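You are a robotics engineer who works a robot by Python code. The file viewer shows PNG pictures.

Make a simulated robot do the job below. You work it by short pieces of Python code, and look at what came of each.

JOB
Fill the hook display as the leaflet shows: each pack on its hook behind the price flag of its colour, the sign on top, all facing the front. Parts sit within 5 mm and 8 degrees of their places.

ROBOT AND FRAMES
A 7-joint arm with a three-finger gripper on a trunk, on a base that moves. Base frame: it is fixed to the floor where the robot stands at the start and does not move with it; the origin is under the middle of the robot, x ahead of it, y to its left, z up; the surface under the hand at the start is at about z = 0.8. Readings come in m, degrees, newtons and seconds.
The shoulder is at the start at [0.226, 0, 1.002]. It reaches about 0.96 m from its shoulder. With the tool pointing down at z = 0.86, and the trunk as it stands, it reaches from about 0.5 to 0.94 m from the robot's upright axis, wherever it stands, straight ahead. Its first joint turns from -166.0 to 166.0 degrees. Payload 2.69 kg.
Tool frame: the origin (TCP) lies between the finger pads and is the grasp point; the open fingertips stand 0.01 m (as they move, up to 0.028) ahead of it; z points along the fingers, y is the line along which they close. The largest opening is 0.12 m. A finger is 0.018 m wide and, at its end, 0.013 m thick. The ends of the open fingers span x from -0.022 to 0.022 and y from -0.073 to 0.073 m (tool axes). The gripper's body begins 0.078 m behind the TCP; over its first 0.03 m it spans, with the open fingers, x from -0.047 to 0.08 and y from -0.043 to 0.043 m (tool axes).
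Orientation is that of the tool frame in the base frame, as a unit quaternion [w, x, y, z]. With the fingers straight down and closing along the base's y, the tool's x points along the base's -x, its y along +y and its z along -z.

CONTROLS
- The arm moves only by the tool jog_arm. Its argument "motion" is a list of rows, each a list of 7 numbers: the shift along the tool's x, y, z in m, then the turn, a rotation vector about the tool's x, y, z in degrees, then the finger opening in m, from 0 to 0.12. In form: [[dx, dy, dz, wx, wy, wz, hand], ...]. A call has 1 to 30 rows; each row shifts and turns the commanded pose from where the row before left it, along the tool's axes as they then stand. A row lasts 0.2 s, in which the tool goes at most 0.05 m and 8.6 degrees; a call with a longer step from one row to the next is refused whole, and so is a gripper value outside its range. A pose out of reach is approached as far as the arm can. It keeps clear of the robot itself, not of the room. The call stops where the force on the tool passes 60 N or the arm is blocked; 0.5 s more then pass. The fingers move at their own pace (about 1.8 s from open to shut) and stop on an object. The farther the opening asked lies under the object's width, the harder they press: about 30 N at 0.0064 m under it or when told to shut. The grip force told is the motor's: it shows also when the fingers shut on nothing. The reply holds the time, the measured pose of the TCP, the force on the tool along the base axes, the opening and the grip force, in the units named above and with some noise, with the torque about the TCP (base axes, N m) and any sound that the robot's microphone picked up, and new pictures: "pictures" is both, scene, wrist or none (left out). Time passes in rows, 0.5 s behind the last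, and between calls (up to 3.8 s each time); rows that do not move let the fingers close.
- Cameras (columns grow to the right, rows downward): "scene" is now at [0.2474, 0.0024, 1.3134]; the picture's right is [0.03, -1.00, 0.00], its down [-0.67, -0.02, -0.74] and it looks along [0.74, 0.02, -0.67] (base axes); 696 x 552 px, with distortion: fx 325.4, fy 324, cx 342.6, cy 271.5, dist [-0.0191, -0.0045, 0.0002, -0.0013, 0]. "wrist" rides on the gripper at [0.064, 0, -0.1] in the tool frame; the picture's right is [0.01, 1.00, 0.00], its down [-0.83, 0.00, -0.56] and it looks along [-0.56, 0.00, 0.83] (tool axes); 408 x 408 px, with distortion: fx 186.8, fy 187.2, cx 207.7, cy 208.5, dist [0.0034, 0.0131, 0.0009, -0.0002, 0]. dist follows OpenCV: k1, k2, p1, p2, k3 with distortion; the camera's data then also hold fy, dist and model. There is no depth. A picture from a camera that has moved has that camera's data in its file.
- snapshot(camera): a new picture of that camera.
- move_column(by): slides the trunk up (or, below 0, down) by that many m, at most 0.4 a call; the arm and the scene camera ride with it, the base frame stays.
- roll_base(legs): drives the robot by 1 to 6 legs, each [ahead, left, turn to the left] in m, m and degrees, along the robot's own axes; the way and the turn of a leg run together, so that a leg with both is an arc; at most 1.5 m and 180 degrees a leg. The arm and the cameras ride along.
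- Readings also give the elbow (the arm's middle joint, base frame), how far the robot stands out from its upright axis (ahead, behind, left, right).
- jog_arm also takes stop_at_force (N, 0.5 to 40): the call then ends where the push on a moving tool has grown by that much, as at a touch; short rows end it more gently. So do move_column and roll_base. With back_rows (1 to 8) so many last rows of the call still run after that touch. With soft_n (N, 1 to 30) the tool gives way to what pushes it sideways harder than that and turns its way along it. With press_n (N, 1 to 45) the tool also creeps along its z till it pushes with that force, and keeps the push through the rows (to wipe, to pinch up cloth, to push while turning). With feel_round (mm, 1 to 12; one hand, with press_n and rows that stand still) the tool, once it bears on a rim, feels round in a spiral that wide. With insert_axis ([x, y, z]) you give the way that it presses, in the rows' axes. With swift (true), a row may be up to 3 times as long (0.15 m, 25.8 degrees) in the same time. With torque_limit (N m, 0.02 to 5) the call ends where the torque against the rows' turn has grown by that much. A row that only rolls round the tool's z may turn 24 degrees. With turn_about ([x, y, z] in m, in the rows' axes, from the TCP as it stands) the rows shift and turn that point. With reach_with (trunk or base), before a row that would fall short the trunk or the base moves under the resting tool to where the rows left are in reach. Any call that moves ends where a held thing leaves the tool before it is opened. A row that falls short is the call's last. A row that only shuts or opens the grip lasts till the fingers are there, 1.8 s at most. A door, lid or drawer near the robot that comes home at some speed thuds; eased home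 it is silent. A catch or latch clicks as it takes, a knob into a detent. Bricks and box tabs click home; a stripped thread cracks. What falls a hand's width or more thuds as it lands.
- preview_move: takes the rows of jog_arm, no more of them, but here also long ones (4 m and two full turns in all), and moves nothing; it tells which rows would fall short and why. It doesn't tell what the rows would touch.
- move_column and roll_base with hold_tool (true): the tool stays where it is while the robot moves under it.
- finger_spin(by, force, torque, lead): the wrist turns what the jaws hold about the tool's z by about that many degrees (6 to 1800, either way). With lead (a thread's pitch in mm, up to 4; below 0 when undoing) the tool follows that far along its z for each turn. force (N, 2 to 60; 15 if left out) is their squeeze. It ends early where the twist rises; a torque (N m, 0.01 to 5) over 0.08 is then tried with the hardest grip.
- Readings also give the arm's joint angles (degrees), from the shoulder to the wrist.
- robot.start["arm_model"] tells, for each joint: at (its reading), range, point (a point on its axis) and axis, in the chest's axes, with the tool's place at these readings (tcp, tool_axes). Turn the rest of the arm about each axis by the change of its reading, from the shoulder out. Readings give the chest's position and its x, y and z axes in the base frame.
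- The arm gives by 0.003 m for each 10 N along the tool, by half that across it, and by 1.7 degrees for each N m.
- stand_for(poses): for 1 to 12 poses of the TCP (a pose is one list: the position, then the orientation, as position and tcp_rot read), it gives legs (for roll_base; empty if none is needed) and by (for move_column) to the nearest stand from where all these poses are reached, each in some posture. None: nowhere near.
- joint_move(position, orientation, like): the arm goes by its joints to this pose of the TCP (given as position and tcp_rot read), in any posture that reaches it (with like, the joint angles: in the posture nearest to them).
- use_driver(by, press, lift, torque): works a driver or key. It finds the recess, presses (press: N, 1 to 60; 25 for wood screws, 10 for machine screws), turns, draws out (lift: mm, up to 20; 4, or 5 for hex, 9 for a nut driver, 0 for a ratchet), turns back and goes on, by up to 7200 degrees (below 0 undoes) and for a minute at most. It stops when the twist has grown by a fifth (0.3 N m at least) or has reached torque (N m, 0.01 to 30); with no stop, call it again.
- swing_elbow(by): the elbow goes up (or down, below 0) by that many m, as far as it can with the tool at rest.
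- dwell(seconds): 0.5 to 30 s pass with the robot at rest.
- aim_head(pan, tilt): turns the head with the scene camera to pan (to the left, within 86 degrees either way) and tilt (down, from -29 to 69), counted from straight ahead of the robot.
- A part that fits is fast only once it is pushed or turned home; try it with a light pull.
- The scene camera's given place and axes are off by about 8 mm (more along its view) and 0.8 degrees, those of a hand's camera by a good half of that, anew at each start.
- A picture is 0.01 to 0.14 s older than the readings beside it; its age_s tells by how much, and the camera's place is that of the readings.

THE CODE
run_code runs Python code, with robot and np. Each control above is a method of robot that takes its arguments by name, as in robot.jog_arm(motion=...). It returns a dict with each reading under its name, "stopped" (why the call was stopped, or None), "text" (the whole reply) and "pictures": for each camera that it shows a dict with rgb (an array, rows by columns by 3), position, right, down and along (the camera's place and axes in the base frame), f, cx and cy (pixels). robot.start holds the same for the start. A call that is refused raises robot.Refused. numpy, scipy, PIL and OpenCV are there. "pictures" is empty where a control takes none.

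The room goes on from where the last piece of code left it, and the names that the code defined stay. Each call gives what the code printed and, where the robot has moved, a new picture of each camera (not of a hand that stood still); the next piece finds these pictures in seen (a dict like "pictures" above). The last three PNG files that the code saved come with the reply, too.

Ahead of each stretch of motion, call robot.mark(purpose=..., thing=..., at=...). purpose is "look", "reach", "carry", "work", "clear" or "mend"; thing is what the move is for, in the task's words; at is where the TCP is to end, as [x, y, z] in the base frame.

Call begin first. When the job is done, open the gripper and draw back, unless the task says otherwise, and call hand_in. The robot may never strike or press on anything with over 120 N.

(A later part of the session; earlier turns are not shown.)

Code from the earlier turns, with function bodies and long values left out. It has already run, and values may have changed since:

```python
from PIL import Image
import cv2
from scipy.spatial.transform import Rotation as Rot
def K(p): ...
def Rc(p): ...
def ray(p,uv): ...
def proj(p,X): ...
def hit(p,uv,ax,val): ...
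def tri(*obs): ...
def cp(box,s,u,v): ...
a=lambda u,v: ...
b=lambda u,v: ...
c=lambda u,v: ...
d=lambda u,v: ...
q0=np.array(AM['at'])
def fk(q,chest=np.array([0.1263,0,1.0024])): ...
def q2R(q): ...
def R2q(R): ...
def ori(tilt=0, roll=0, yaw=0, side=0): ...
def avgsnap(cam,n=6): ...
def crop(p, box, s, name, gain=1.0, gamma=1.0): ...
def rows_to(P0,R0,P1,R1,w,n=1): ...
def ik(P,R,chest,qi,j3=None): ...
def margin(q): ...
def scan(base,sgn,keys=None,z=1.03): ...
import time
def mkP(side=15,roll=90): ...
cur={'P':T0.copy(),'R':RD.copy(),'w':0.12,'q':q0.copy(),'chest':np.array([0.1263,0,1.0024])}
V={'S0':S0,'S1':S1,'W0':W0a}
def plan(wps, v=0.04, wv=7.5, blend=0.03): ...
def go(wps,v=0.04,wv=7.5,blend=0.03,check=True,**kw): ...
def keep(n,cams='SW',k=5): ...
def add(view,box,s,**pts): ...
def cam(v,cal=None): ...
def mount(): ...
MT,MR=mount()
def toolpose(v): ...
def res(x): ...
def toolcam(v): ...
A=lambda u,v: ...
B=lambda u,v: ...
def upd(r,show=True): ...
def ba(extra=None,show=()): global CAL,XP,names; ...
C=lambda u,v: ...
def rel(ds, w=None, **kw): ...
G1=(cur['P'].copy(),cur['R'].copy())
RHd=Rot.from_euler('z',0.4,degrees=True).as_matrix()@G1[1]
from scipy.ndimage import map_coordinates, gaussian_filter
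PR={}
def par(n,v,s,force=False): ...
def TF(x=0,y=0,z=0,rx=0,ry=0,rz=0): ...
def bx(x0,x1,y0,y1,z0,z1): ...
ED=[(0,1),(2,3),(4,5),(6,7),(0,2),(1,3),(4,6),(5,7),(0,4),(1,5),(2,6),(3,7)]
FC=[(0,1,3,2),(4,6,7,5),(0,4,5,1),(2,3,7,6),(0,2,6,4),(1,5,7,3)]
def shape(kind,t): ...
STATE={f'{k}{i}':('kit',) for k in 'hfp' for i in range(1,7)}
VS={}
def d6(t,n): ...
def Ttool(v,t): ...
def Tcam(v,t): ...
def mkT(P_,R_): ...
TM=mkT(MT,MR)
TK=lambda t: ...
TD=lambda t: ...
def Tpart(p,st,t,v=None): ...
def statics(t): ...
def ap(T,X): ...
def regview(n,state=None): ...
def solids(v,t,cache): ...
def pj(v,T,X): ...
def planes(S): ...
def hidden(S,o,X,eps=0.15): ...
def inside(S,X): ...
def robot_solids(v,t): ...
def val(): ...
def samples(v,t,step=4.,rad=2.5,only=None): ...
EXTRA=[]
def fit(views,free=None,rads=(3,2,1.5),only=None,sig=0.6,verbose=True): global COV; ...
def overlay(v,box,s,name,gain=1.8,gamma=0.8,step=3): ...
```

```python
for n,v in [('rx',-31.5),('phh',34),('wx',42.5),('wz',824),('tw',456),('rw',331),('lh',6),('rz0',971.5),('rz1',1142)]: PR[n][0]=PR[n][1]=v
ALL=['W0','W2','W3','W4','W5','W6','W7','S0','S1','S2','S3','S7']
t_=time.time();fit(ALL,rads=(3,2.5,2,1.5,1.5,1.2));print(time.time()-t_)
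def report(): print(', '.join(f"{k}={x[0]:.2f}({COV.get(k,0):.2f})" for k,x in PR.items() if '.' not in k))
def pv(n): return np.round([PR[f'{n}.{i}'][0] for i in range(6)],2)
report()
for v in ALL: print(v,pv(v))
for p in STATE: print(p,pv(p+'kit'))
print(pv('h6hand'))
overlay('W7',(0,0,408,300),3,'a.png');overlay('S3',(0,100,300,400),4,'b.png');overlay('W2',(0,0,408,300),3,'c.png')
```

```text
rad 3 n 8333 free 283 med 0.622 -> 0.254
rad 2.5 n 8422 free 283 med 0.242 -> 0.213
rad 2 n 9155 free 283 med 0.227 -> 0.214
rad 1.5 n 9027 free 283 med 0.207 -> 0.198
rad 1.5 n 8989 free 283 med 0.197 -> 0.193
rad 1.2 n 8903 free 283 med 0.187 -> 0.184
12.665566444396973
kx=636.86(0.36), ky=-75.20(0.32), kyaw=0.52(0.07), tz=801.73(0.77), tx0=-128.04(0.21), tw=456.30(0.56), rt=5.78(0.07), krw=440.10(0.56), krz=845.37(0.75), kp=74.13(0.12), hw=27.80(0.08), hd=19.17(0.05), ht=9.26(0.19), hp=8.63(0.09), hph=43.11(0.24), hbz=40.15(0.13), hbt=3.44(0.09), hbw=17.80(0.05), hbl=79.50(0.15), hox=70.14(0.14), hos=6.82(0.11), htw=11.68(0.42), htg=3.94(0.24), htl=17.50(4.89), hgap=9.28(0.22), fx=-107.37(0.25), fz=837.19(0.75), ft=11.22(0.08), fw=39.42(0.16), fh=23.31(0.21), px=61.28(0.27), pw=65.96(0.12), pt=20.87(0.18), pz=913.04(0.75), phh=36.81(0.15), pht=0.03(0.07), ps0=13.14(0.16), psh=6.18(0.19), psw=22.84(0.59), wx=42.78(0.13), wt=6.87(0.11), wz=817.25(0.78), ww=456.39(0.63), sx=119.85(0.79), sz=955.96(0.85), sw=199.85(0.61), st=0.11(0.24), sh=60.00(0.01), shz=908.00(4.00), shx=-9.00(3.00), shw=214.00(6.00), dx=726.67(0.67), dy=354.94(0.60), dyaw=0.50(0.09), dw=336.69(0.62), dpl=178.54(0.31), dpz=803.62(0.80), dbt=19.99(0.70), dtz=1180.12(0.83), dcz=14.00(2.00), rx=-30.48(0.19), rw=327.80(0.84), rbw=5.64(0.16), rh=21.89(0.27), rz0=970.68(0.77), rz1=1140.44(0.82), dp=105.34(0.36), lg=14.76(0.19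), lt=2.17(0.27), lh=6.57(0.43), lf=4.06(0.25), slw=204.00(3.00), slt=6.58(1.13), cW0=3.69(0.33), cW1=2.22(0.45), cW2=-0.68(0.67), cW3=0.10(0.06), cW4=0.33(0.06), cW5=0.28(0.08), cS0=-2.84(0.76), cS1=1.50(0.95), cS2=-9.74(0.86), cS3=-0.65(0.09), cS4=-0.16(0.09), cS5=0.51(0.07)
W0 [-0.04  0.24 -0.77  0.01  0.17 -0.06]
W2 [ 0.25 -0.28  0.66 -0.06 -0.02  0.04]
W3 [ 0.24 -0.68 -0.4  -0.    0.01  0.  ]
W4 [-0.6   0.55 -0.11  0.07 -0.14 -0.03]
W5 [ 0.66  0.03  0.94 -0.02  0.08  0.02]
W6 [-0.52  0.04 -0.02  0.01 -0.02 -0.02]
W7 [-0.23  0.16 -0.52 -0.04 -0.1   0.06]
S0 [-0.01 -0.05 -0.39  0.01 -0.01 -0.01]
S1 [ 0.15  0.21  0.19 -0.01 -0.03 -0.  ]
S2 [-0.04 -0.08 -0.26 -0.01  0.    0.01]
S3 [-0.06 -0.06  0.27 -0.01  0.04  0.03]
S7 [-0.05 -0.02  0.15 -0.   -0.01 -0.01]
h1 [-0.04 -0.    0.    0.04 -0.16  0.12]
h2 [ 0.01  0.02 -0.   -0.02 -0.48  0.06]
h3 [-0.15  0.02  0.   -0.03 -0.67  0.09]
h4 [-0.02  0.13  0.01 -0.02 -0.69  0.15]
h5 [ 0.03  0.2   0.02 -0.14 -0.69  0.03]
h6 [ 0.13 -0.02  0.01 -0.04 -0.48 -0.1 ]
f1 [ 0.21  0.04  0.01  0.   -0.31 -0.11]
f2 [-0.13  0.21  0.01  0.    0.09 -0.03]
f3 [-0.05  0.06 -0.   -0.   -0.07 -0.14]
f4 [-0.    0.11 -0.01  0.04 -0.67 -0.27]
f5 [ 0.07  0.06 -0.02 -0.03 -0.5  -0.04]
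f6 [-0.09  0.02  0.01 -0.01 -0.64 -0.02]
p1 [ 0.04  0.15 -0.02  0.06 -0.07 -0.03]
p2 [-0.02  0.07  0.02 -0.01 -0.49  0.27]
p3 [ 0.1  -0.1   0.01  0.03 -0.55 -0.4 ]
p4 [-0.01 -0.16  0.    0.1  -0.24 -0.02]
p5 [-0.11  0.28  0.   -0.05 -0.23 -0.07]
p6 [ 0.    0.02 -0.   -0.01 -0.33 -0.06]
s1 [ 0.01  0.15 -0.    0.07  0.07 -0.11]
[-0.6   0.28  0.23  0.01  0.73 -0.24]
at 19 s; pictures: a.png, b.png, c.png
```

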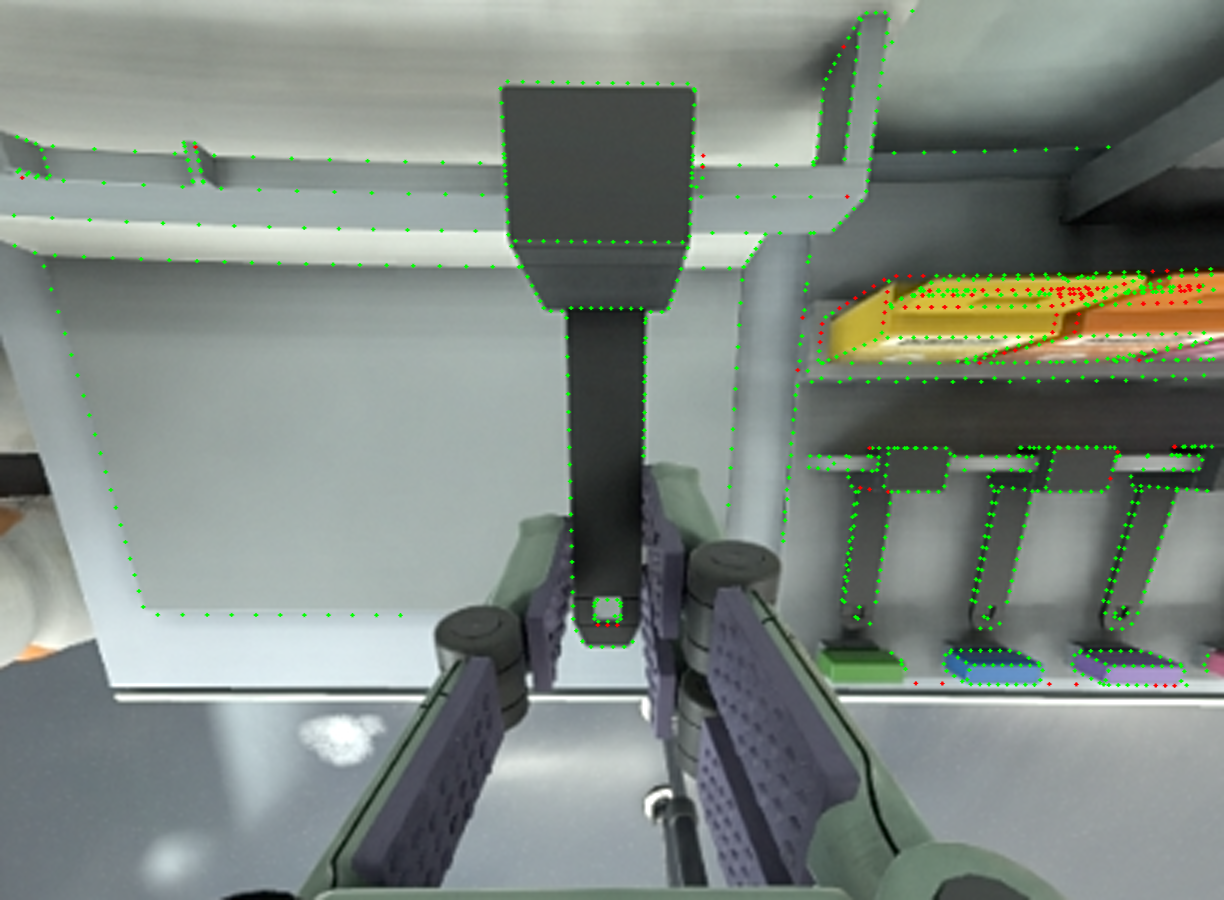

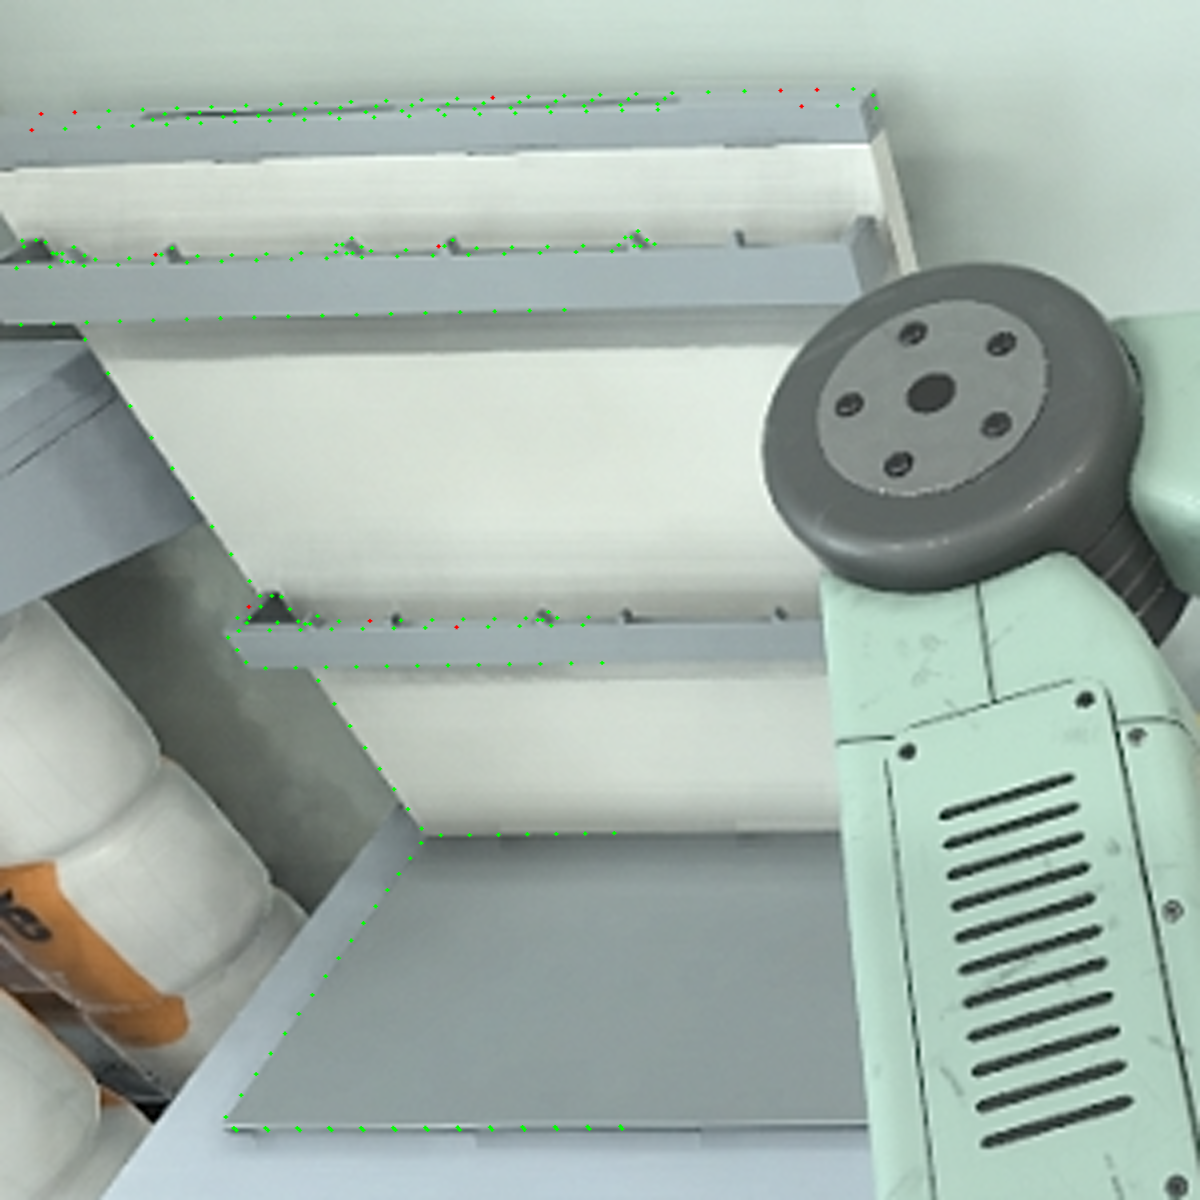

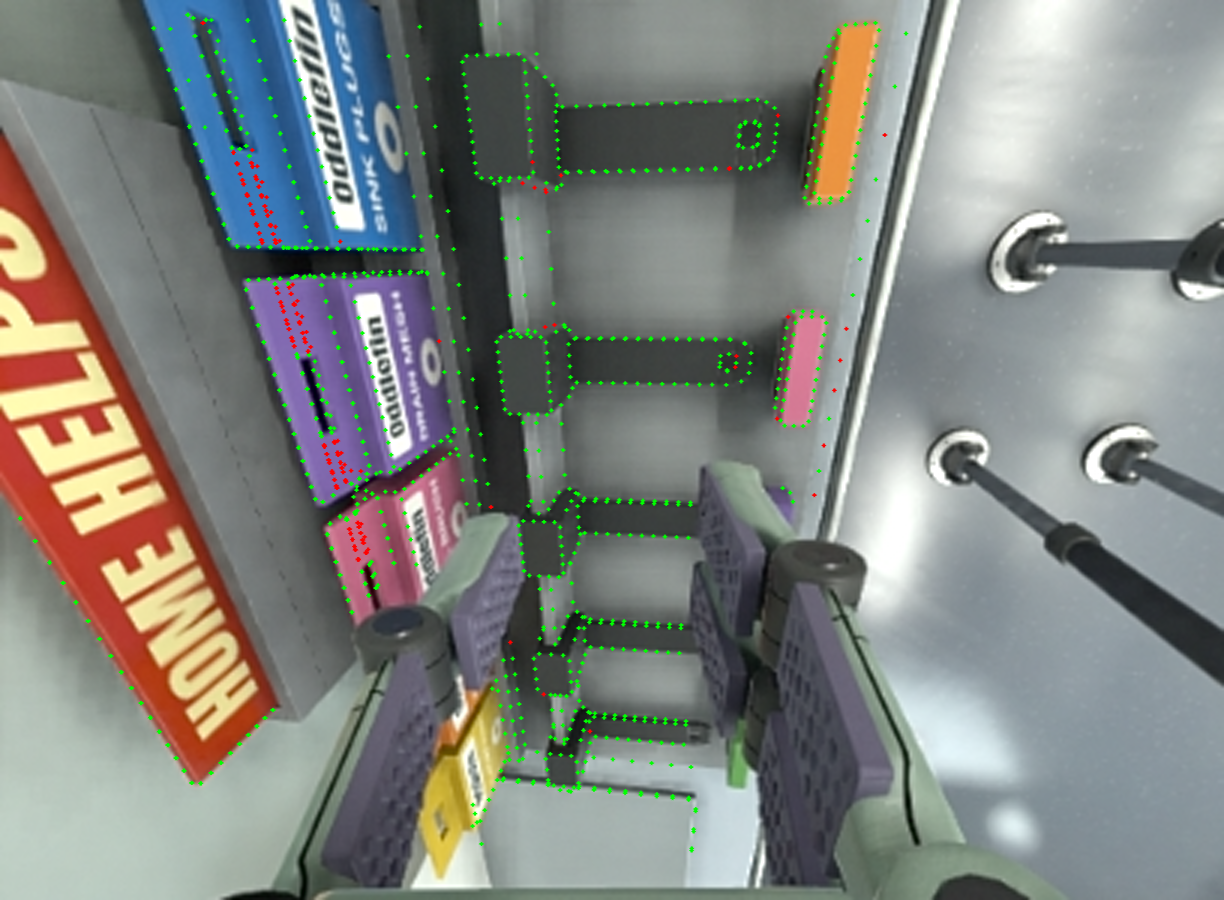

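```python
_samples0=samples
def samples(v,t,step=4.,rad=2.5,only=None):
    s=_samples0(v,t,step,rad,only);S,_=solids(v,t,{});T=Tcam(v,t);si,ii,jj,tt=s['si'],s['ii'],s['jj'],s['tt']
    bit=ii^jj;X=S[si,ii]*(1-tt)+S[si,jj]*tt;ws=[]
    for o in (np.where(bit==1,2,1),np.where(bit==4,2,4)):
        e=S[si,ii^o]-S[si,ii];l=np.linalg.norm(e,axis=1,keepdims=True);e=e*np.minimum(l,25)/l
        ws.append(((pj(v,T,X+e)-s['u'])*s['n']).sum(1))
    ok=~((ws[0]*ws[1]<0)&(np.minimum(abs(ws[0]),abs(ws[1]))<3.5))
    return {k:a[ok] for k,a in s.items()}
par('pht',2.5,.3,True);par('st',4,.3,True);par('ps0',12.5,2,True);par('psh',7.5,2,True);par('dbt',17,2,True)
fit(ALL,rads=(2,1.5,1.2));report()
def true(v):
    T=Ttool(v,val());cur['P']=T[:3,3]/1000;cur['R']=T[:3,:3];return T
def inhand(p,v):
    t=val();return np.linalg.inv(Ttool(v,t))@Tpart(p,VS[v][p],t,v)
def seatT(row,col):
    t=val();return TD(t)@TF(t['rx']-t['hgap'],col*t['dp'],t[f'rz{row}']+t['ht'])
def PRof(T): return T[:3,3]/1000,T[:3,:3]
def show(T): return np.round(np.r_[T[:3,3],np.degrees(Rot.from_matrix(T[:3,:3]).as_rotvec())],2)
true('W7');Pt,Rt=PRof(seatT(0,-1)@TF(ry=-.3)@np.linalg.inv(inhand('h6','W7')));print(cur['P'],Pt,show(Tpart('h6',VS['W7']['h6'],val(),'W7')))
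crop(V['S7'],(320,245,380,320),14,'b.png',2.5,0.7)
def look(n,cams='W',rads=(3,2,1.5,1.2),parts=(),k=4):
    keep(n,cams,k)
    if 'S' in cams: V[f'S{n}']['q']=cur['q'].copy();V[f'S{n}']['chest']=cur['chest'].copy()
    regview(n);vs=[c_+str(n) for c_ in cams];hs=vs+[p+st[0] for p,st in STATE.items() if st[0].startswith('hand') or p in parts]
    fit(vs,free=lambda x:x.split('.')[0] in hs,rads=rads,verbose=False);true(f'W{n}');print('view',n,pv(f'W{n}'),'TCP',cur['P'])
go([(Pt+[-0.002,0,0.030],Rt,None)],v=0.012)
look(8)
print(show(np.linalg.inv(seatT(0,-1))@Tpart('h6',STATE['h6'],val(),'W8')))
overlay('W8',(0,0,408,300),3,'a.png')
```

```text
rad 2 n 6484 free 283 med 0.215 -> 0.175
rad 1.5 n 6437 free 283 med 0.172 -> 0.166
rad 1.2 n 6385 free 283 med 0.162 -> 0.158
kx=637.02(0.37), ky=-75.24(0.33), kyaw=0.46(0.08), tz=801.72(0.78), tx0=-127.49(0.23), tw=456.39(0.59), rt=5.71(0.08), krw=440.14(0.59), krz=845.53(0.76), kp=74.18(0.12), hw=27.77(0.08), hd=19.13(0.05), ht=9.16(0.19), hp=8.65(0.09), hph=43.19(0.25), hbz=40.28(0.15), hbt=3.42(0.10), hbw=17.81(0.07), hbl=79.54(0.16), hox=69.95(0.16), hos=6.74(0.14), htw=11.77(0.44), htg=3.95(0.26), htl=17.75(4.98), hgap=9.28(0.23), fx=-107.37(0.26), fz=837.05(0.75), ft=11.26(0.09), fw=39.48(0.16), fh=23.21(0.21), px=59.73(0.28), pw=66.05(0.13), pt=15.87(0.26), pz=913.15(0.76), phh=38.29(0.25), pht=2.89(0.18), ps0=9.56(0.29), psh=9.44(0.34), psw=24.01(0.38), wx=42.76(0.14), wt=6.81(0.12), wz=817.42(0.81), ww=456.44(0.66), sx=121.13(0.90), sz=953.84(0.91), sw=199.26(0.80), st=3.98(0.30), sh=60.00(0.01), shz=908.00(4.00), shx=-9.00(3.00), shw=214.00(6.00), dx=726.68(0.69), dy=354.77(0.62), dyaw=0.49(0.09), dw=336.17(0.67), dpl=177.98(0.34), dpz=804.33(0.82), dbt=20.50(0.79), dtz=1179.87(0.90), dcz=14.00(2.00), rx=-30.37(0.20), rw=327.49(0.90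), rbw=5.66(0.16), rh=21.92(0.29), rz0=970.86(0.79), rz1=1140.73(0.86), dp=104.99(0.41), lg=14.80(0.31), lt=2.15(0.46), lh=6.36(0.92), lf=3.80(0.37), slw=204.00(3.00), slt=5.70(1.43), cW0=3.87(0.34), cW1=2.16(0.46), cW2=-0.66(0.67), cW3=0.09(0.06), cW4=0.29(0.06), cW5=0.30(0.08), cS0=-3.37(0.82), cS1=1.81(1.01), cS2=-9.94(0.89), cS3=-0.59(0.09), cS4=-0.11(0.09), cS5=0.52(0.07)
[0.6111 0.2489 1.0058] [0.6257 0.2497 0.9642] [ 673.64  248.57 1020.4     0.23    0.77    0.5 ]
P [0.6246 0.2496 0.9952] t: 19.7 | wrist_force: [-0.1, -1.2, -0.6] | moment: [-0.02, -0.02, 0.0] | gripper_width: 0.0181 | finger_force: 29.7 | joint angles: [-92.3, 98.7, 61.9, 110.9, 77.8, 96.9, -23.6] | elbow: [0.2424, 0.3536, 1.0726] | chest position: [0.1262, -0.0003, 1.0021]
  err mm [ 0.9 -0.1  0.9] [-0.08  0.01  0.08]
view 8 [-0.28 -0.05  0.6  -0.03 -0.1   0.02] TCP [0.6243 0.2496 0.9945]
[-1.84 -0.04 30.08 -0.04 -0.9   0.08]
at 20 s; pictures: scene, wrist, b.png, a.png
```

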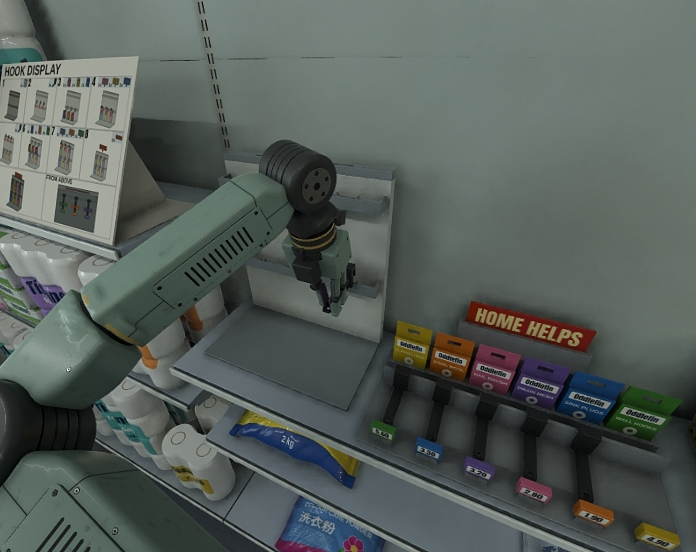

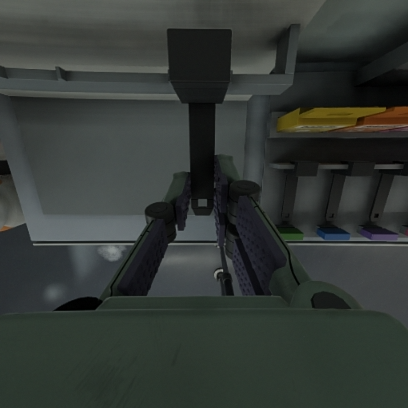

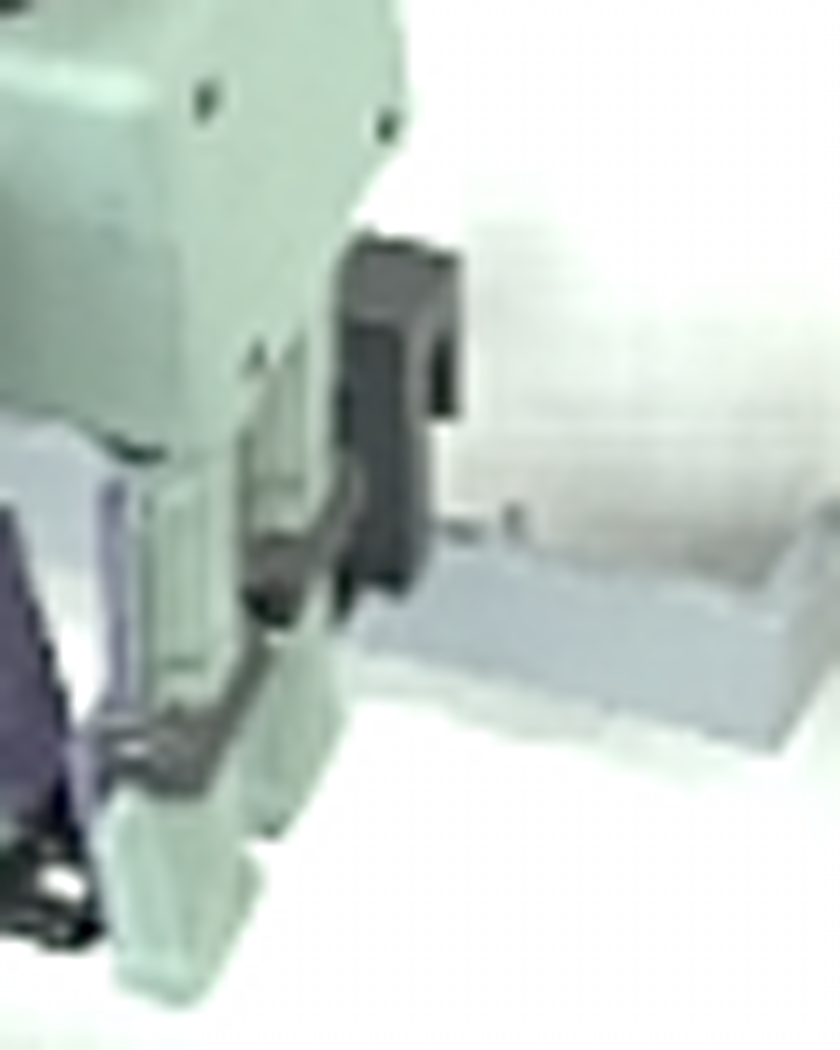

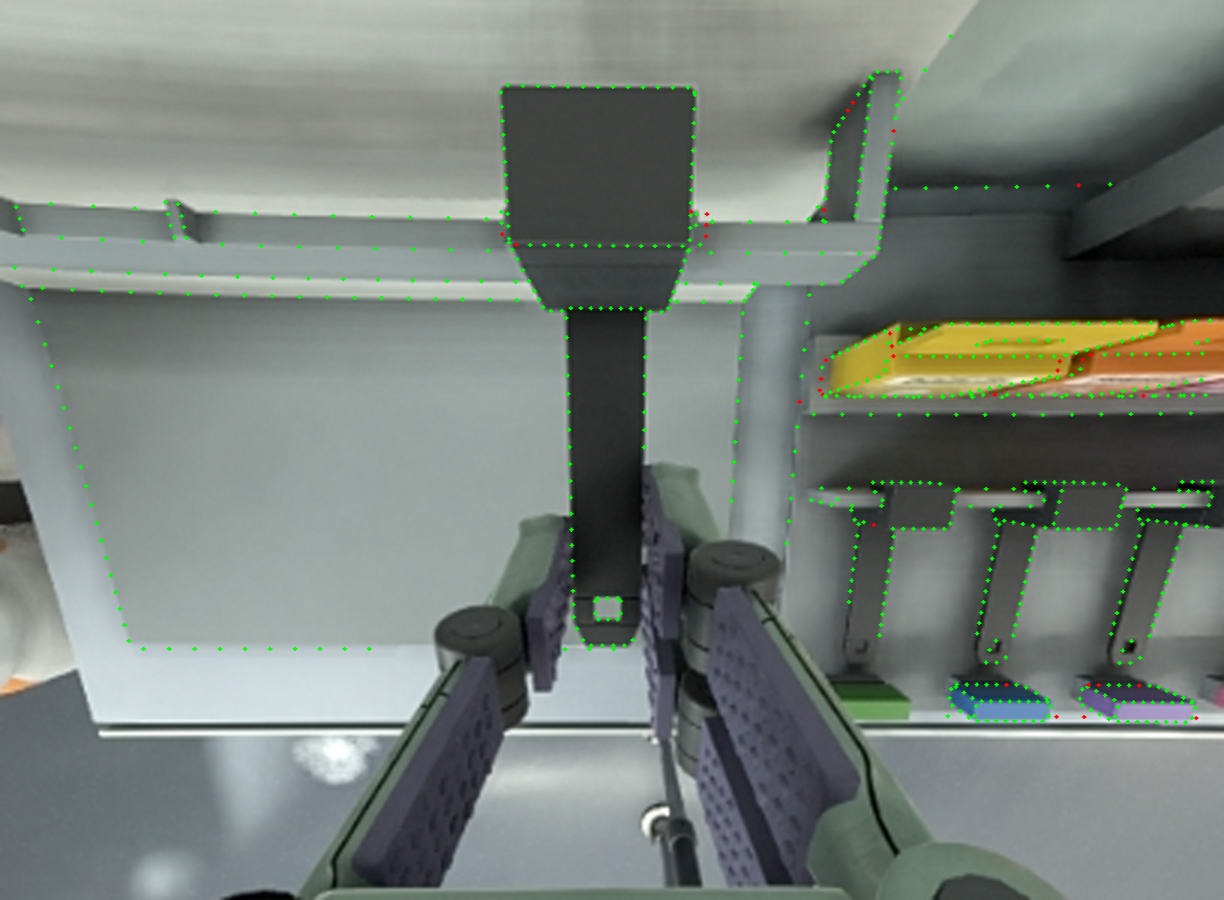

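```python
par('htl',12.5,1,True)
rel([[0.001,0,-0.005],[0.001,0,-0.005]]+[[0,0,-0.005]]*3+[[0,0,-0.003],[0,0,-0.002]],stop_at_force=3)
look(9)
print(show(np.linalg.inv(seatT(0,-1))@Tpart('h6',STATE['h6'],val(),'W9')))
overlay('W9',(0,0,408,300),3,'a.png')
```

```text
P [0.6254 0.2488 0.9765] t: 21.3 | wrist_force: [-0.7, -0.8, 0.2] | moment: [0.01, 0.02, -0.01] | gripper_width: 0.0181 | finger_force: 30.2 | joint angles: [-92.6, 97.3, 63.7, 112.4, 79.5, 95.5, -23.8] | elbow: [0.2431, 0.3543, 1.0628] | chest position: [0.1262, -0.0003, 1.0021] | stopped in row 6: the force on the tool changed by as much as was asked; the commanded pose now lies on the row's line, as far along as the tool got
STOPPED stopped in row 6: the force on the tool changed by as much as was asked; the commanded pose now lies on the row's line, as far along as the tool got
view 9 [ 0.38 -0.74  0.38  0.08  0.03 -0.02] TCP [0.626  0.2497 0.9763]
[-0.18 -0.01 11.91 -0.04 -0.95  0.04]
at 21 s; pictures: scene, wrist, a.png
```

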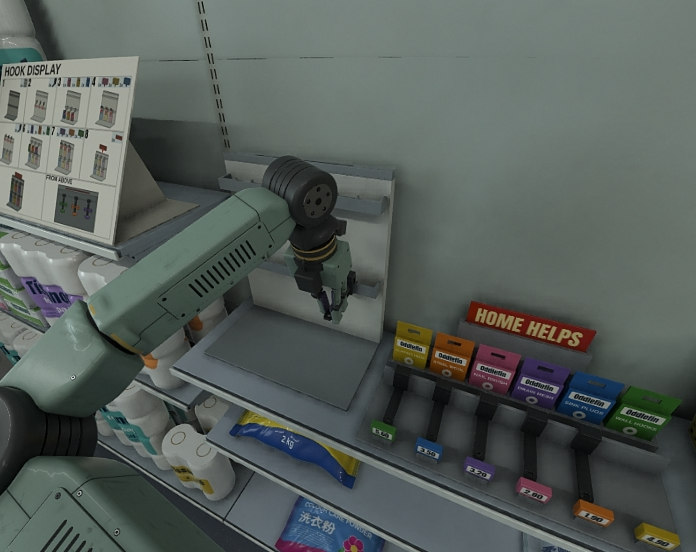

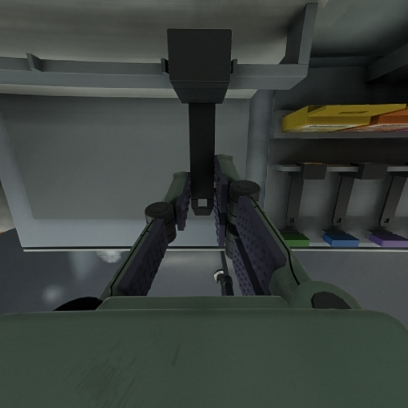

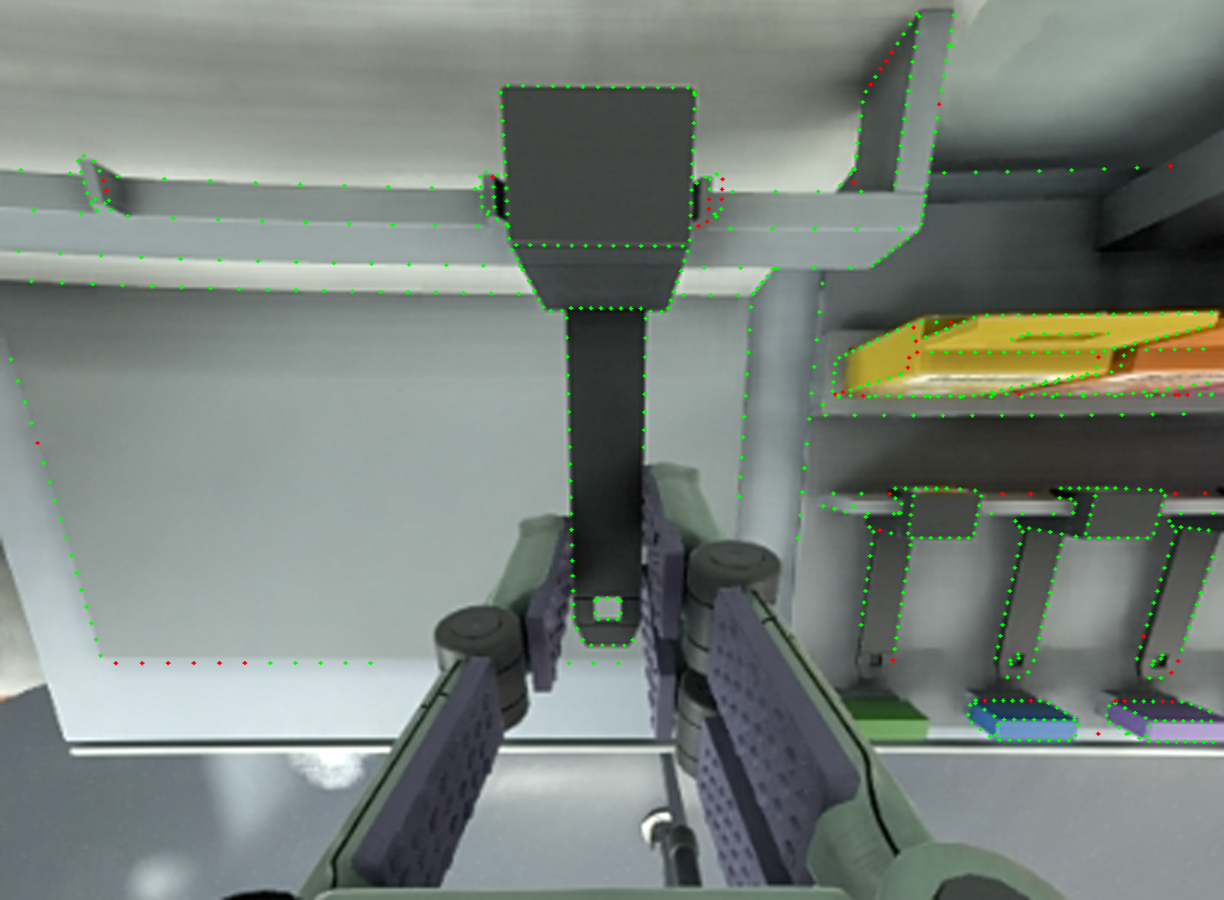

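```python
rel([[0.001,0,0.0003]]+[[0,0,-0.003]]*4+[[0,0,-0.001]],stop_at_force=5)
look(10)
print(show(np.linalg.inv(seatT(0,-1))@Tpart('h6',STATE['h6'],val(),'W10')))
overlay('W10',(0,0,408,300),3,'a.png')
```

```text
P [0.6267 0.2498 0.9768] t: 22.5 | wrist_force: [-4.0, 0.0, -0.2] | moment: [-0.02, 0.09, 0.03] | gripper_width: 0.0181 | finger_force: 29.9 | joint angles: [-92.4, 97.4, 63.9, 112.2, 79.5, 95.6, -23.8] | elbow: [0.2439, 0.3576, 1.0643] | chest position: [0.126, -0.0002, 1.0021] | stopped in row 3: the force on the tool changed by as much as was asked; the commanded pose now lies on the row's line, as far along as the tool got
STOPPED stopped in row 3: the force on the tool changed by as much as was asked; the commanded pose now lies on the row's line, as far along as the tool got
view 10 [-0.83  0.09  1.01  0.05 -0.02  0.07] TCP [0.6262 0.2498 0.9755]
[ 0.12  0.13 10.85 -0.01 -0.63  0.1 ]
at 22 s; pictures: scene, wrist, a.png
```

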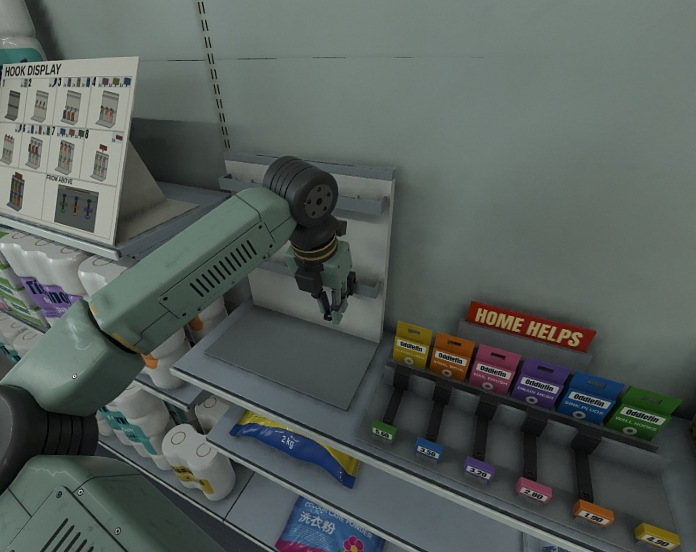

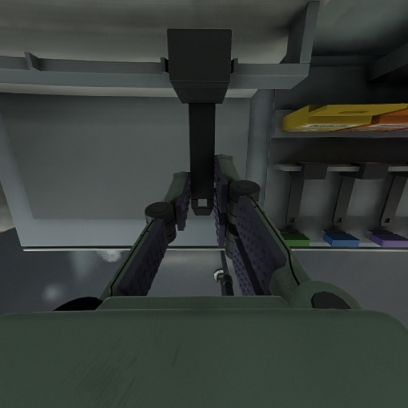

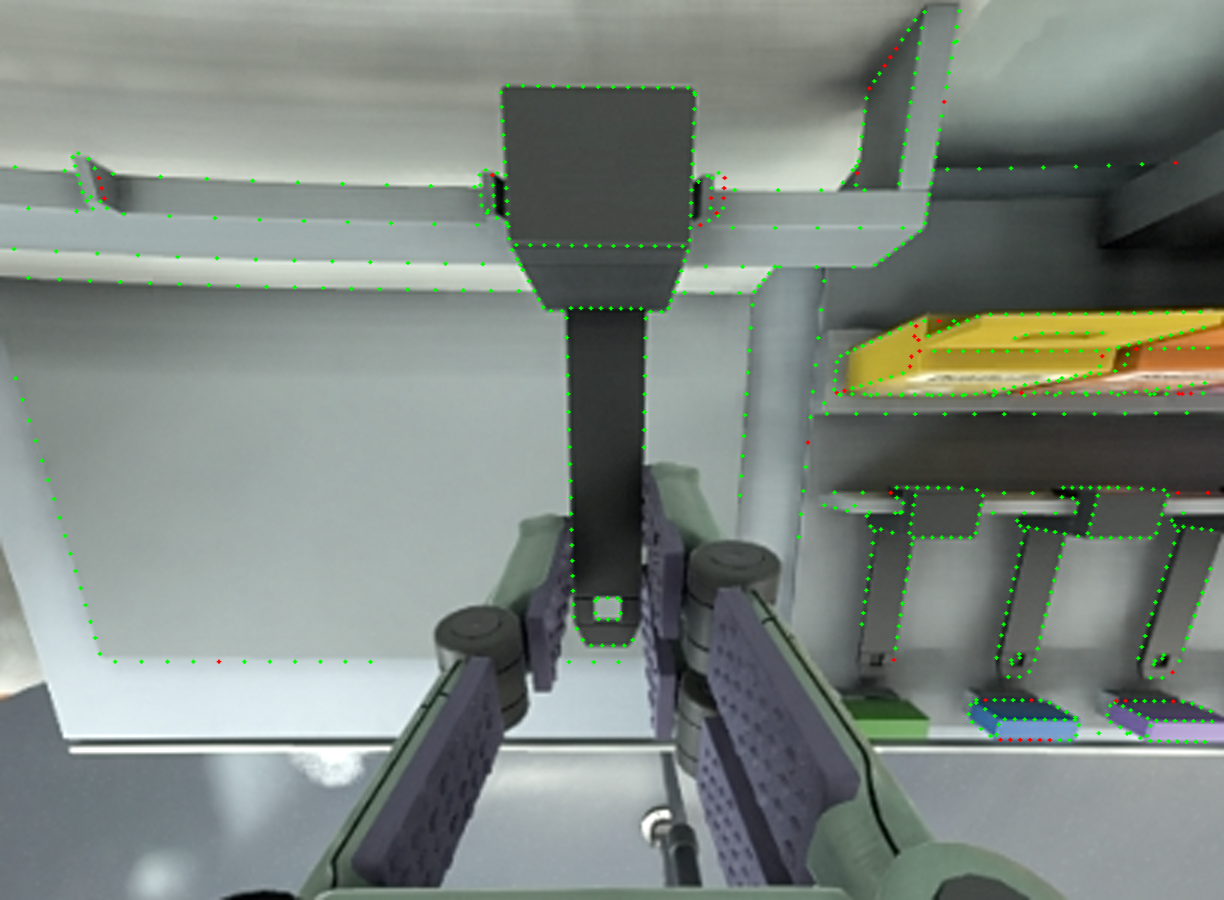

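```python
rel([[0,0,-0.002],[-0.0004,0,-0.003],[0,0,-0.003],[0,0,-0.002],[0,0,-0.0015]],stop_at_force=6)
look(11)
print(show(np.linalg.inv(seatT(0,-1))@Tpart('h6',STATE['h6'],val(),'W11')))
overlay('W11',(0,0,408,300),3,'a.png')
```

```text
P [0.6267 0.25   0.967 ] t: 24.2 | wrist_force: [0.3, 0.0, 0.9] | moment: [0.04, 0.12, -0.03] | gripper_width: 0.0181 | finger_force: 30.1 | joint angles: [-93.0, 96.5, 64.4, 113.3, 80.4, 94.7, -23.9] | elbow: [0.2379, 0.3586, 1.0584] | chest position: [0.1253, 0.0005, 1.0016] | stopped in row 5: the force on the tool changed by as much as was asked; the commanded pose now lies on the row's line, as far along as the tool got
STOPPED stopped in row 5: the force on the tool changed by as much as was asked; the commanded pose now lies on the row's line, as far along as the tool got
view 11 [-0.32 -0.13 -0.96  0.05 -0.04  0.01] TCP [0.626  0.2502 0.9678]
[-0.29  0.41  3.87 -0.01 -1.42 -0.01]
at 24 s; pictures: scene, wrist, a.png
```

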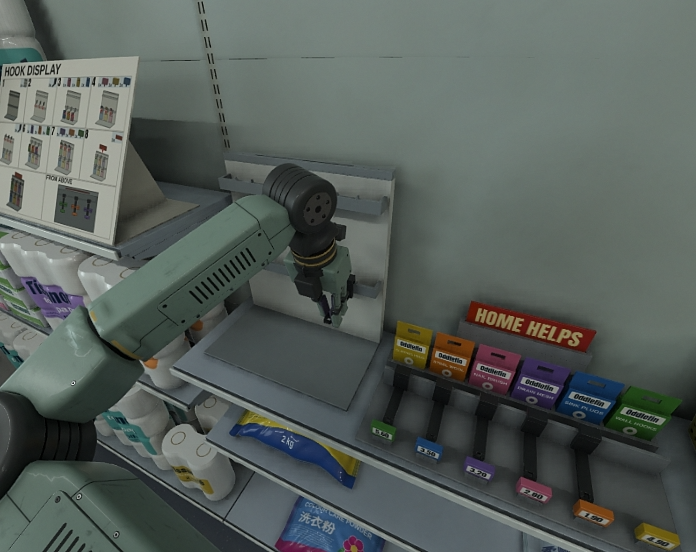

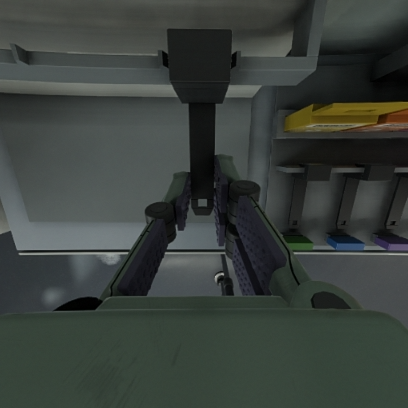

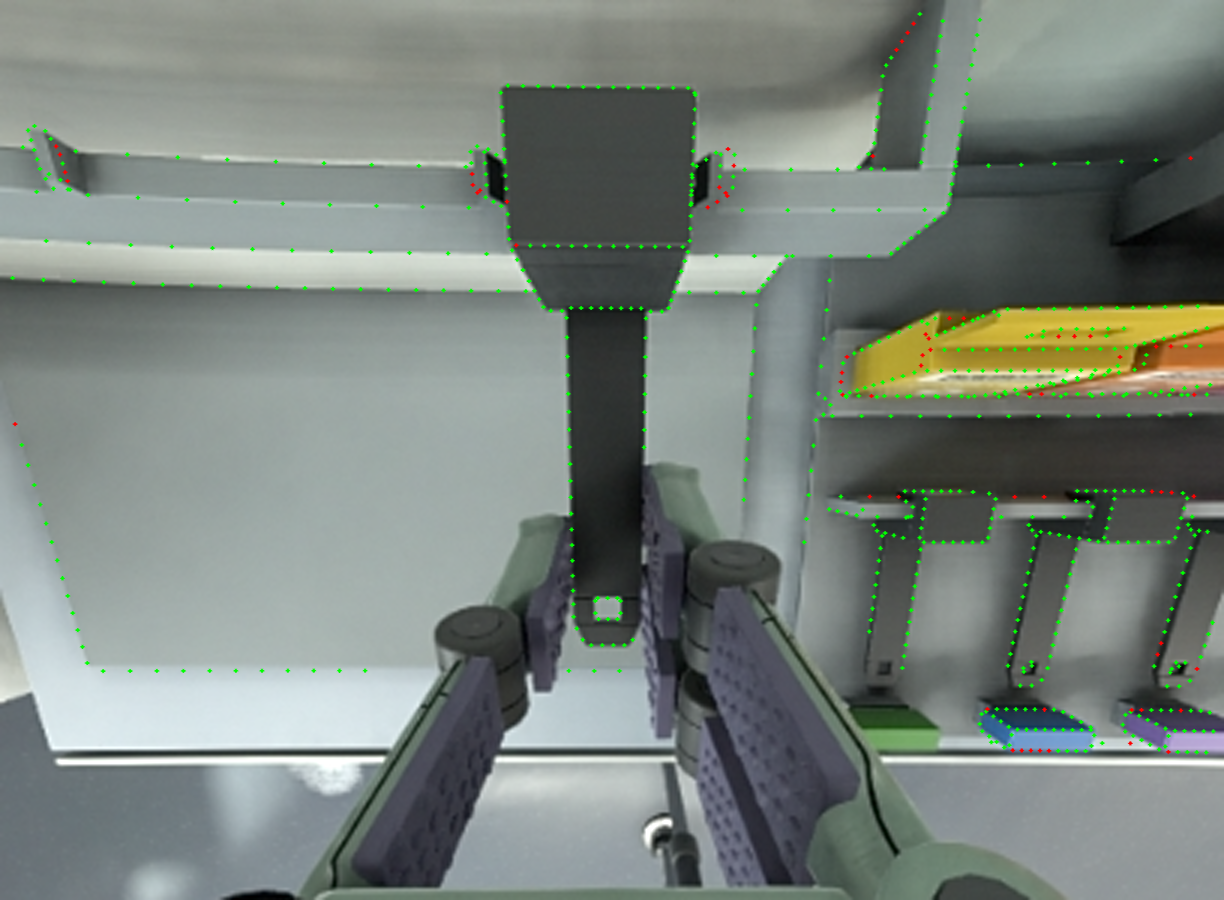

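```python
def about(piv,rv,shift=(0,0,0)):
    Rr=Rot.from_rotvec(np.radians(rv)).as_matrix();return piv+Rr@(cur['P']-piv)+np.array(shift),Rr@cur['R']
piv=np.array([0.700,0.25,0.966]);P1,R1=about(piv,[0,1.0,0])
rows=rows_to(cur['P'],cur['R'],P1+[0,-.0002,-0.001],R1,cur['w'])+rows_to(P1+[0,0,-0.001],R1,P1+[0,0,-0.0048],R1,cur['w'],3)
upd(robot.jog_arm(motion=rows,stop_at_force=6))
look(12)
print(show(np.linalg.inv(seatT(0,-1))@Tpart('h6',STATE['h6'],val(),'W12')))
overlay('W12',(0,0,408,300),3,'a.png')
```

```text
P [0.6257 0.2496 0.9658] t: 25.3 | wrist_force: [-4.2, -0.5, 1.2] | moment: [0.01, -0.03, 0.01] | gripper_width: 0.0181 | finger_force: 30.3 | joint angles: [-92.5, 96.9, 65.0, 112.9, 80.3, 95.2, -24.0] | elbow: [0.2431, 0.359, 1.0586] | chest position: [0.125, 0.0005, 1.0018]
view 12 [0.5  0.12 0.63 0.13 0.01 0.08] TCP [0.6264 0.2497 0.9653]
[ 0.28 -0.04  0.34  0.25 -0.43  0.07]
at 25 s; pictures: scene, wrist, a.png
```

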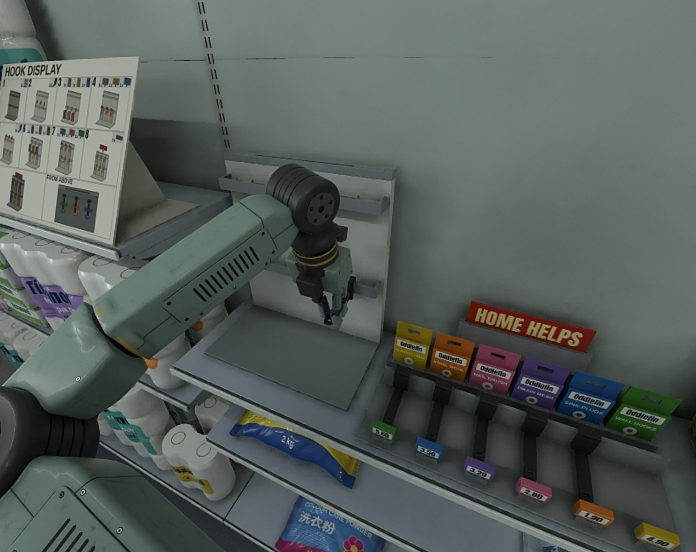

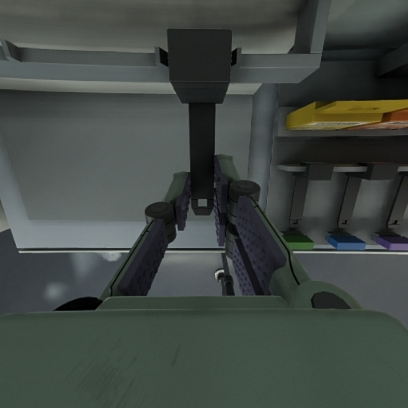

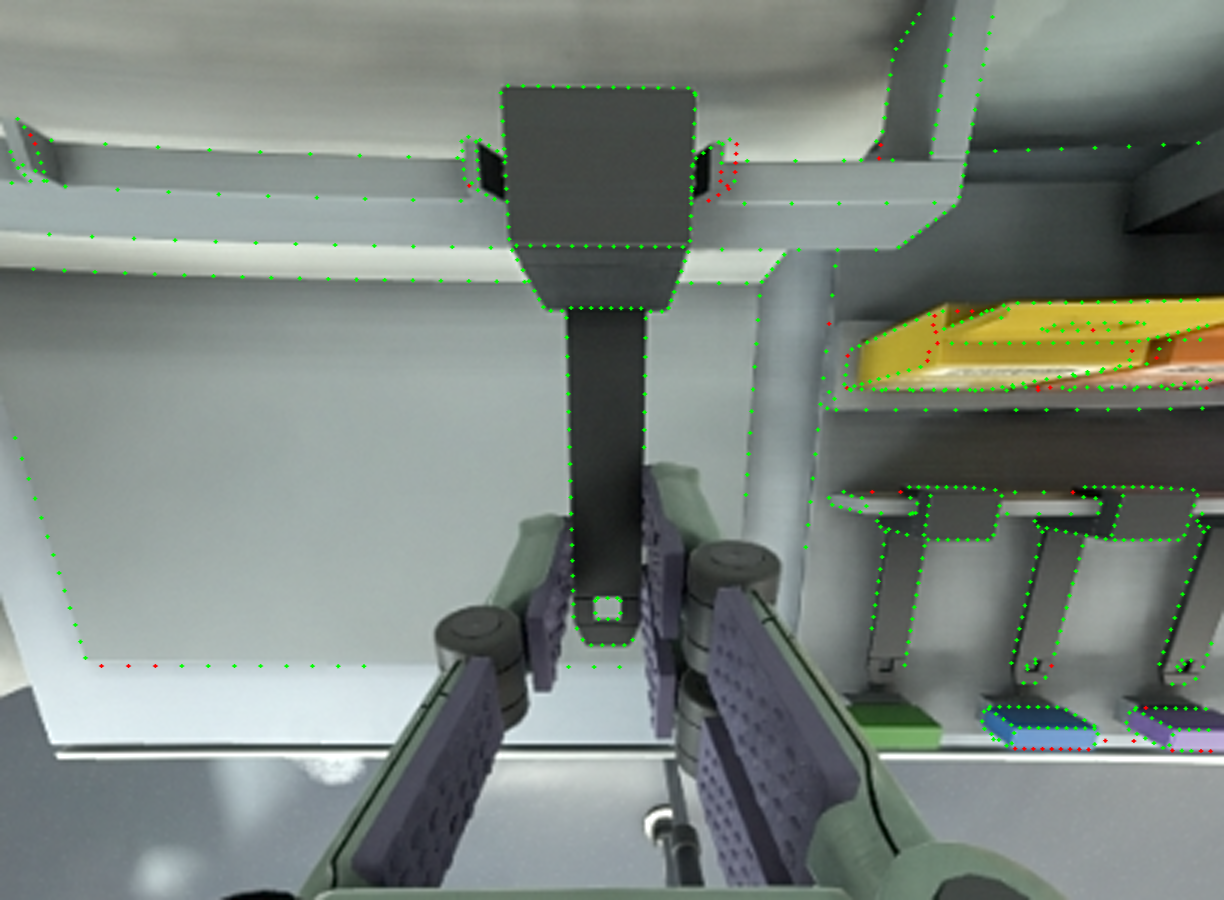

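```python
robot.mark(purpose="clear", thing="the first hook", at=[0.615,0.25,0.99])
rel([[0,0,0,0.036],[0,0,0.008],[-0.008,0,0.017]])
STATE['h6']=('seat',0,-1);look(13,'WS',parts=('h6',));print(pv('h6seat'))
def hook_grasp(i):
    t=val();T=Tpart(f'h{i}',('kit',),t);return np.array([T[0,3]/1000-0.0620,T[1,3]/1000-0.0005,0.8405]),ori(16,180,yaw=t['kyaw'])
print(hook_grasp(6)[0],true('W5')[:3,3],true('W4')[:3,3]);true('W13')
Pg,Rg=hook_grasp(5)
robot.mark(purpose="reach", thing="the second hook", at=list(Pg))
go([([0.585,0.17,0.99],Rg,None),(Pg+[0,0.02,0.09],Rg,None),(Pg+[0,0,0.035],Rg,None)])
look(14)
overlay('W13',(0,0,408,300),3,'a.png');overlay('W14',(0,0,408,300),2,'b.png')
```

```text
P [0.6192 0.2489 0.9901] t: 27.2 | wrist_force: [-0.7, 0.0, 0.5] | moment: [-0.02, 0.0, -0.06] | gripper_width: 0.0362 | finger_force: 0.1 | joint angles: [-92.9, 98.6, 62.4, 111.9, 77.7, 96.9, -23.8] | elbow: [0.242, 0.355, 1.0709] | chest position: [0.1253, 0.0005, 1.0017]
view 13 [-0.22 -0.03  0.74  0.02  0.02 -0.08] TCP [0.6193 0.249  0.9893]
[-0.06 -0.22 -0.24  0.17 -0.92  0.05]
[ 0.5674 -0.2612  0.8405] [ 567.5467 -259.8091  839.7997] [ 566.9588 -259.3959  838.8283]
P [ 0.567  -0.1881  0.8782] t: 30.4 | wrist_force: [0.3, 0.5, -0.1] | moment: [0.01, -0.01, 0.0] | gripper_width: 0.0362 | finger_force: 0.0 | joint angles: [-35.6, 105.7, 78.0, 133.4, 86.1, 90.1, -99.8] | elbow: [0.5246, 0.1729, 1.1071] | chest position: [0.1254, 0.0005, 1.0021]
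  err mm [ 0.3 -1.2  2.7] [-0.24  0.19  0.03]
view 14 [-0.39 -0.64  0.91  0.01 -0.08  0.08] TCP [ 0.5668 -0.1875  0.8772]
at 30 s; pictures: scene, wrist, a.png, b.png
```

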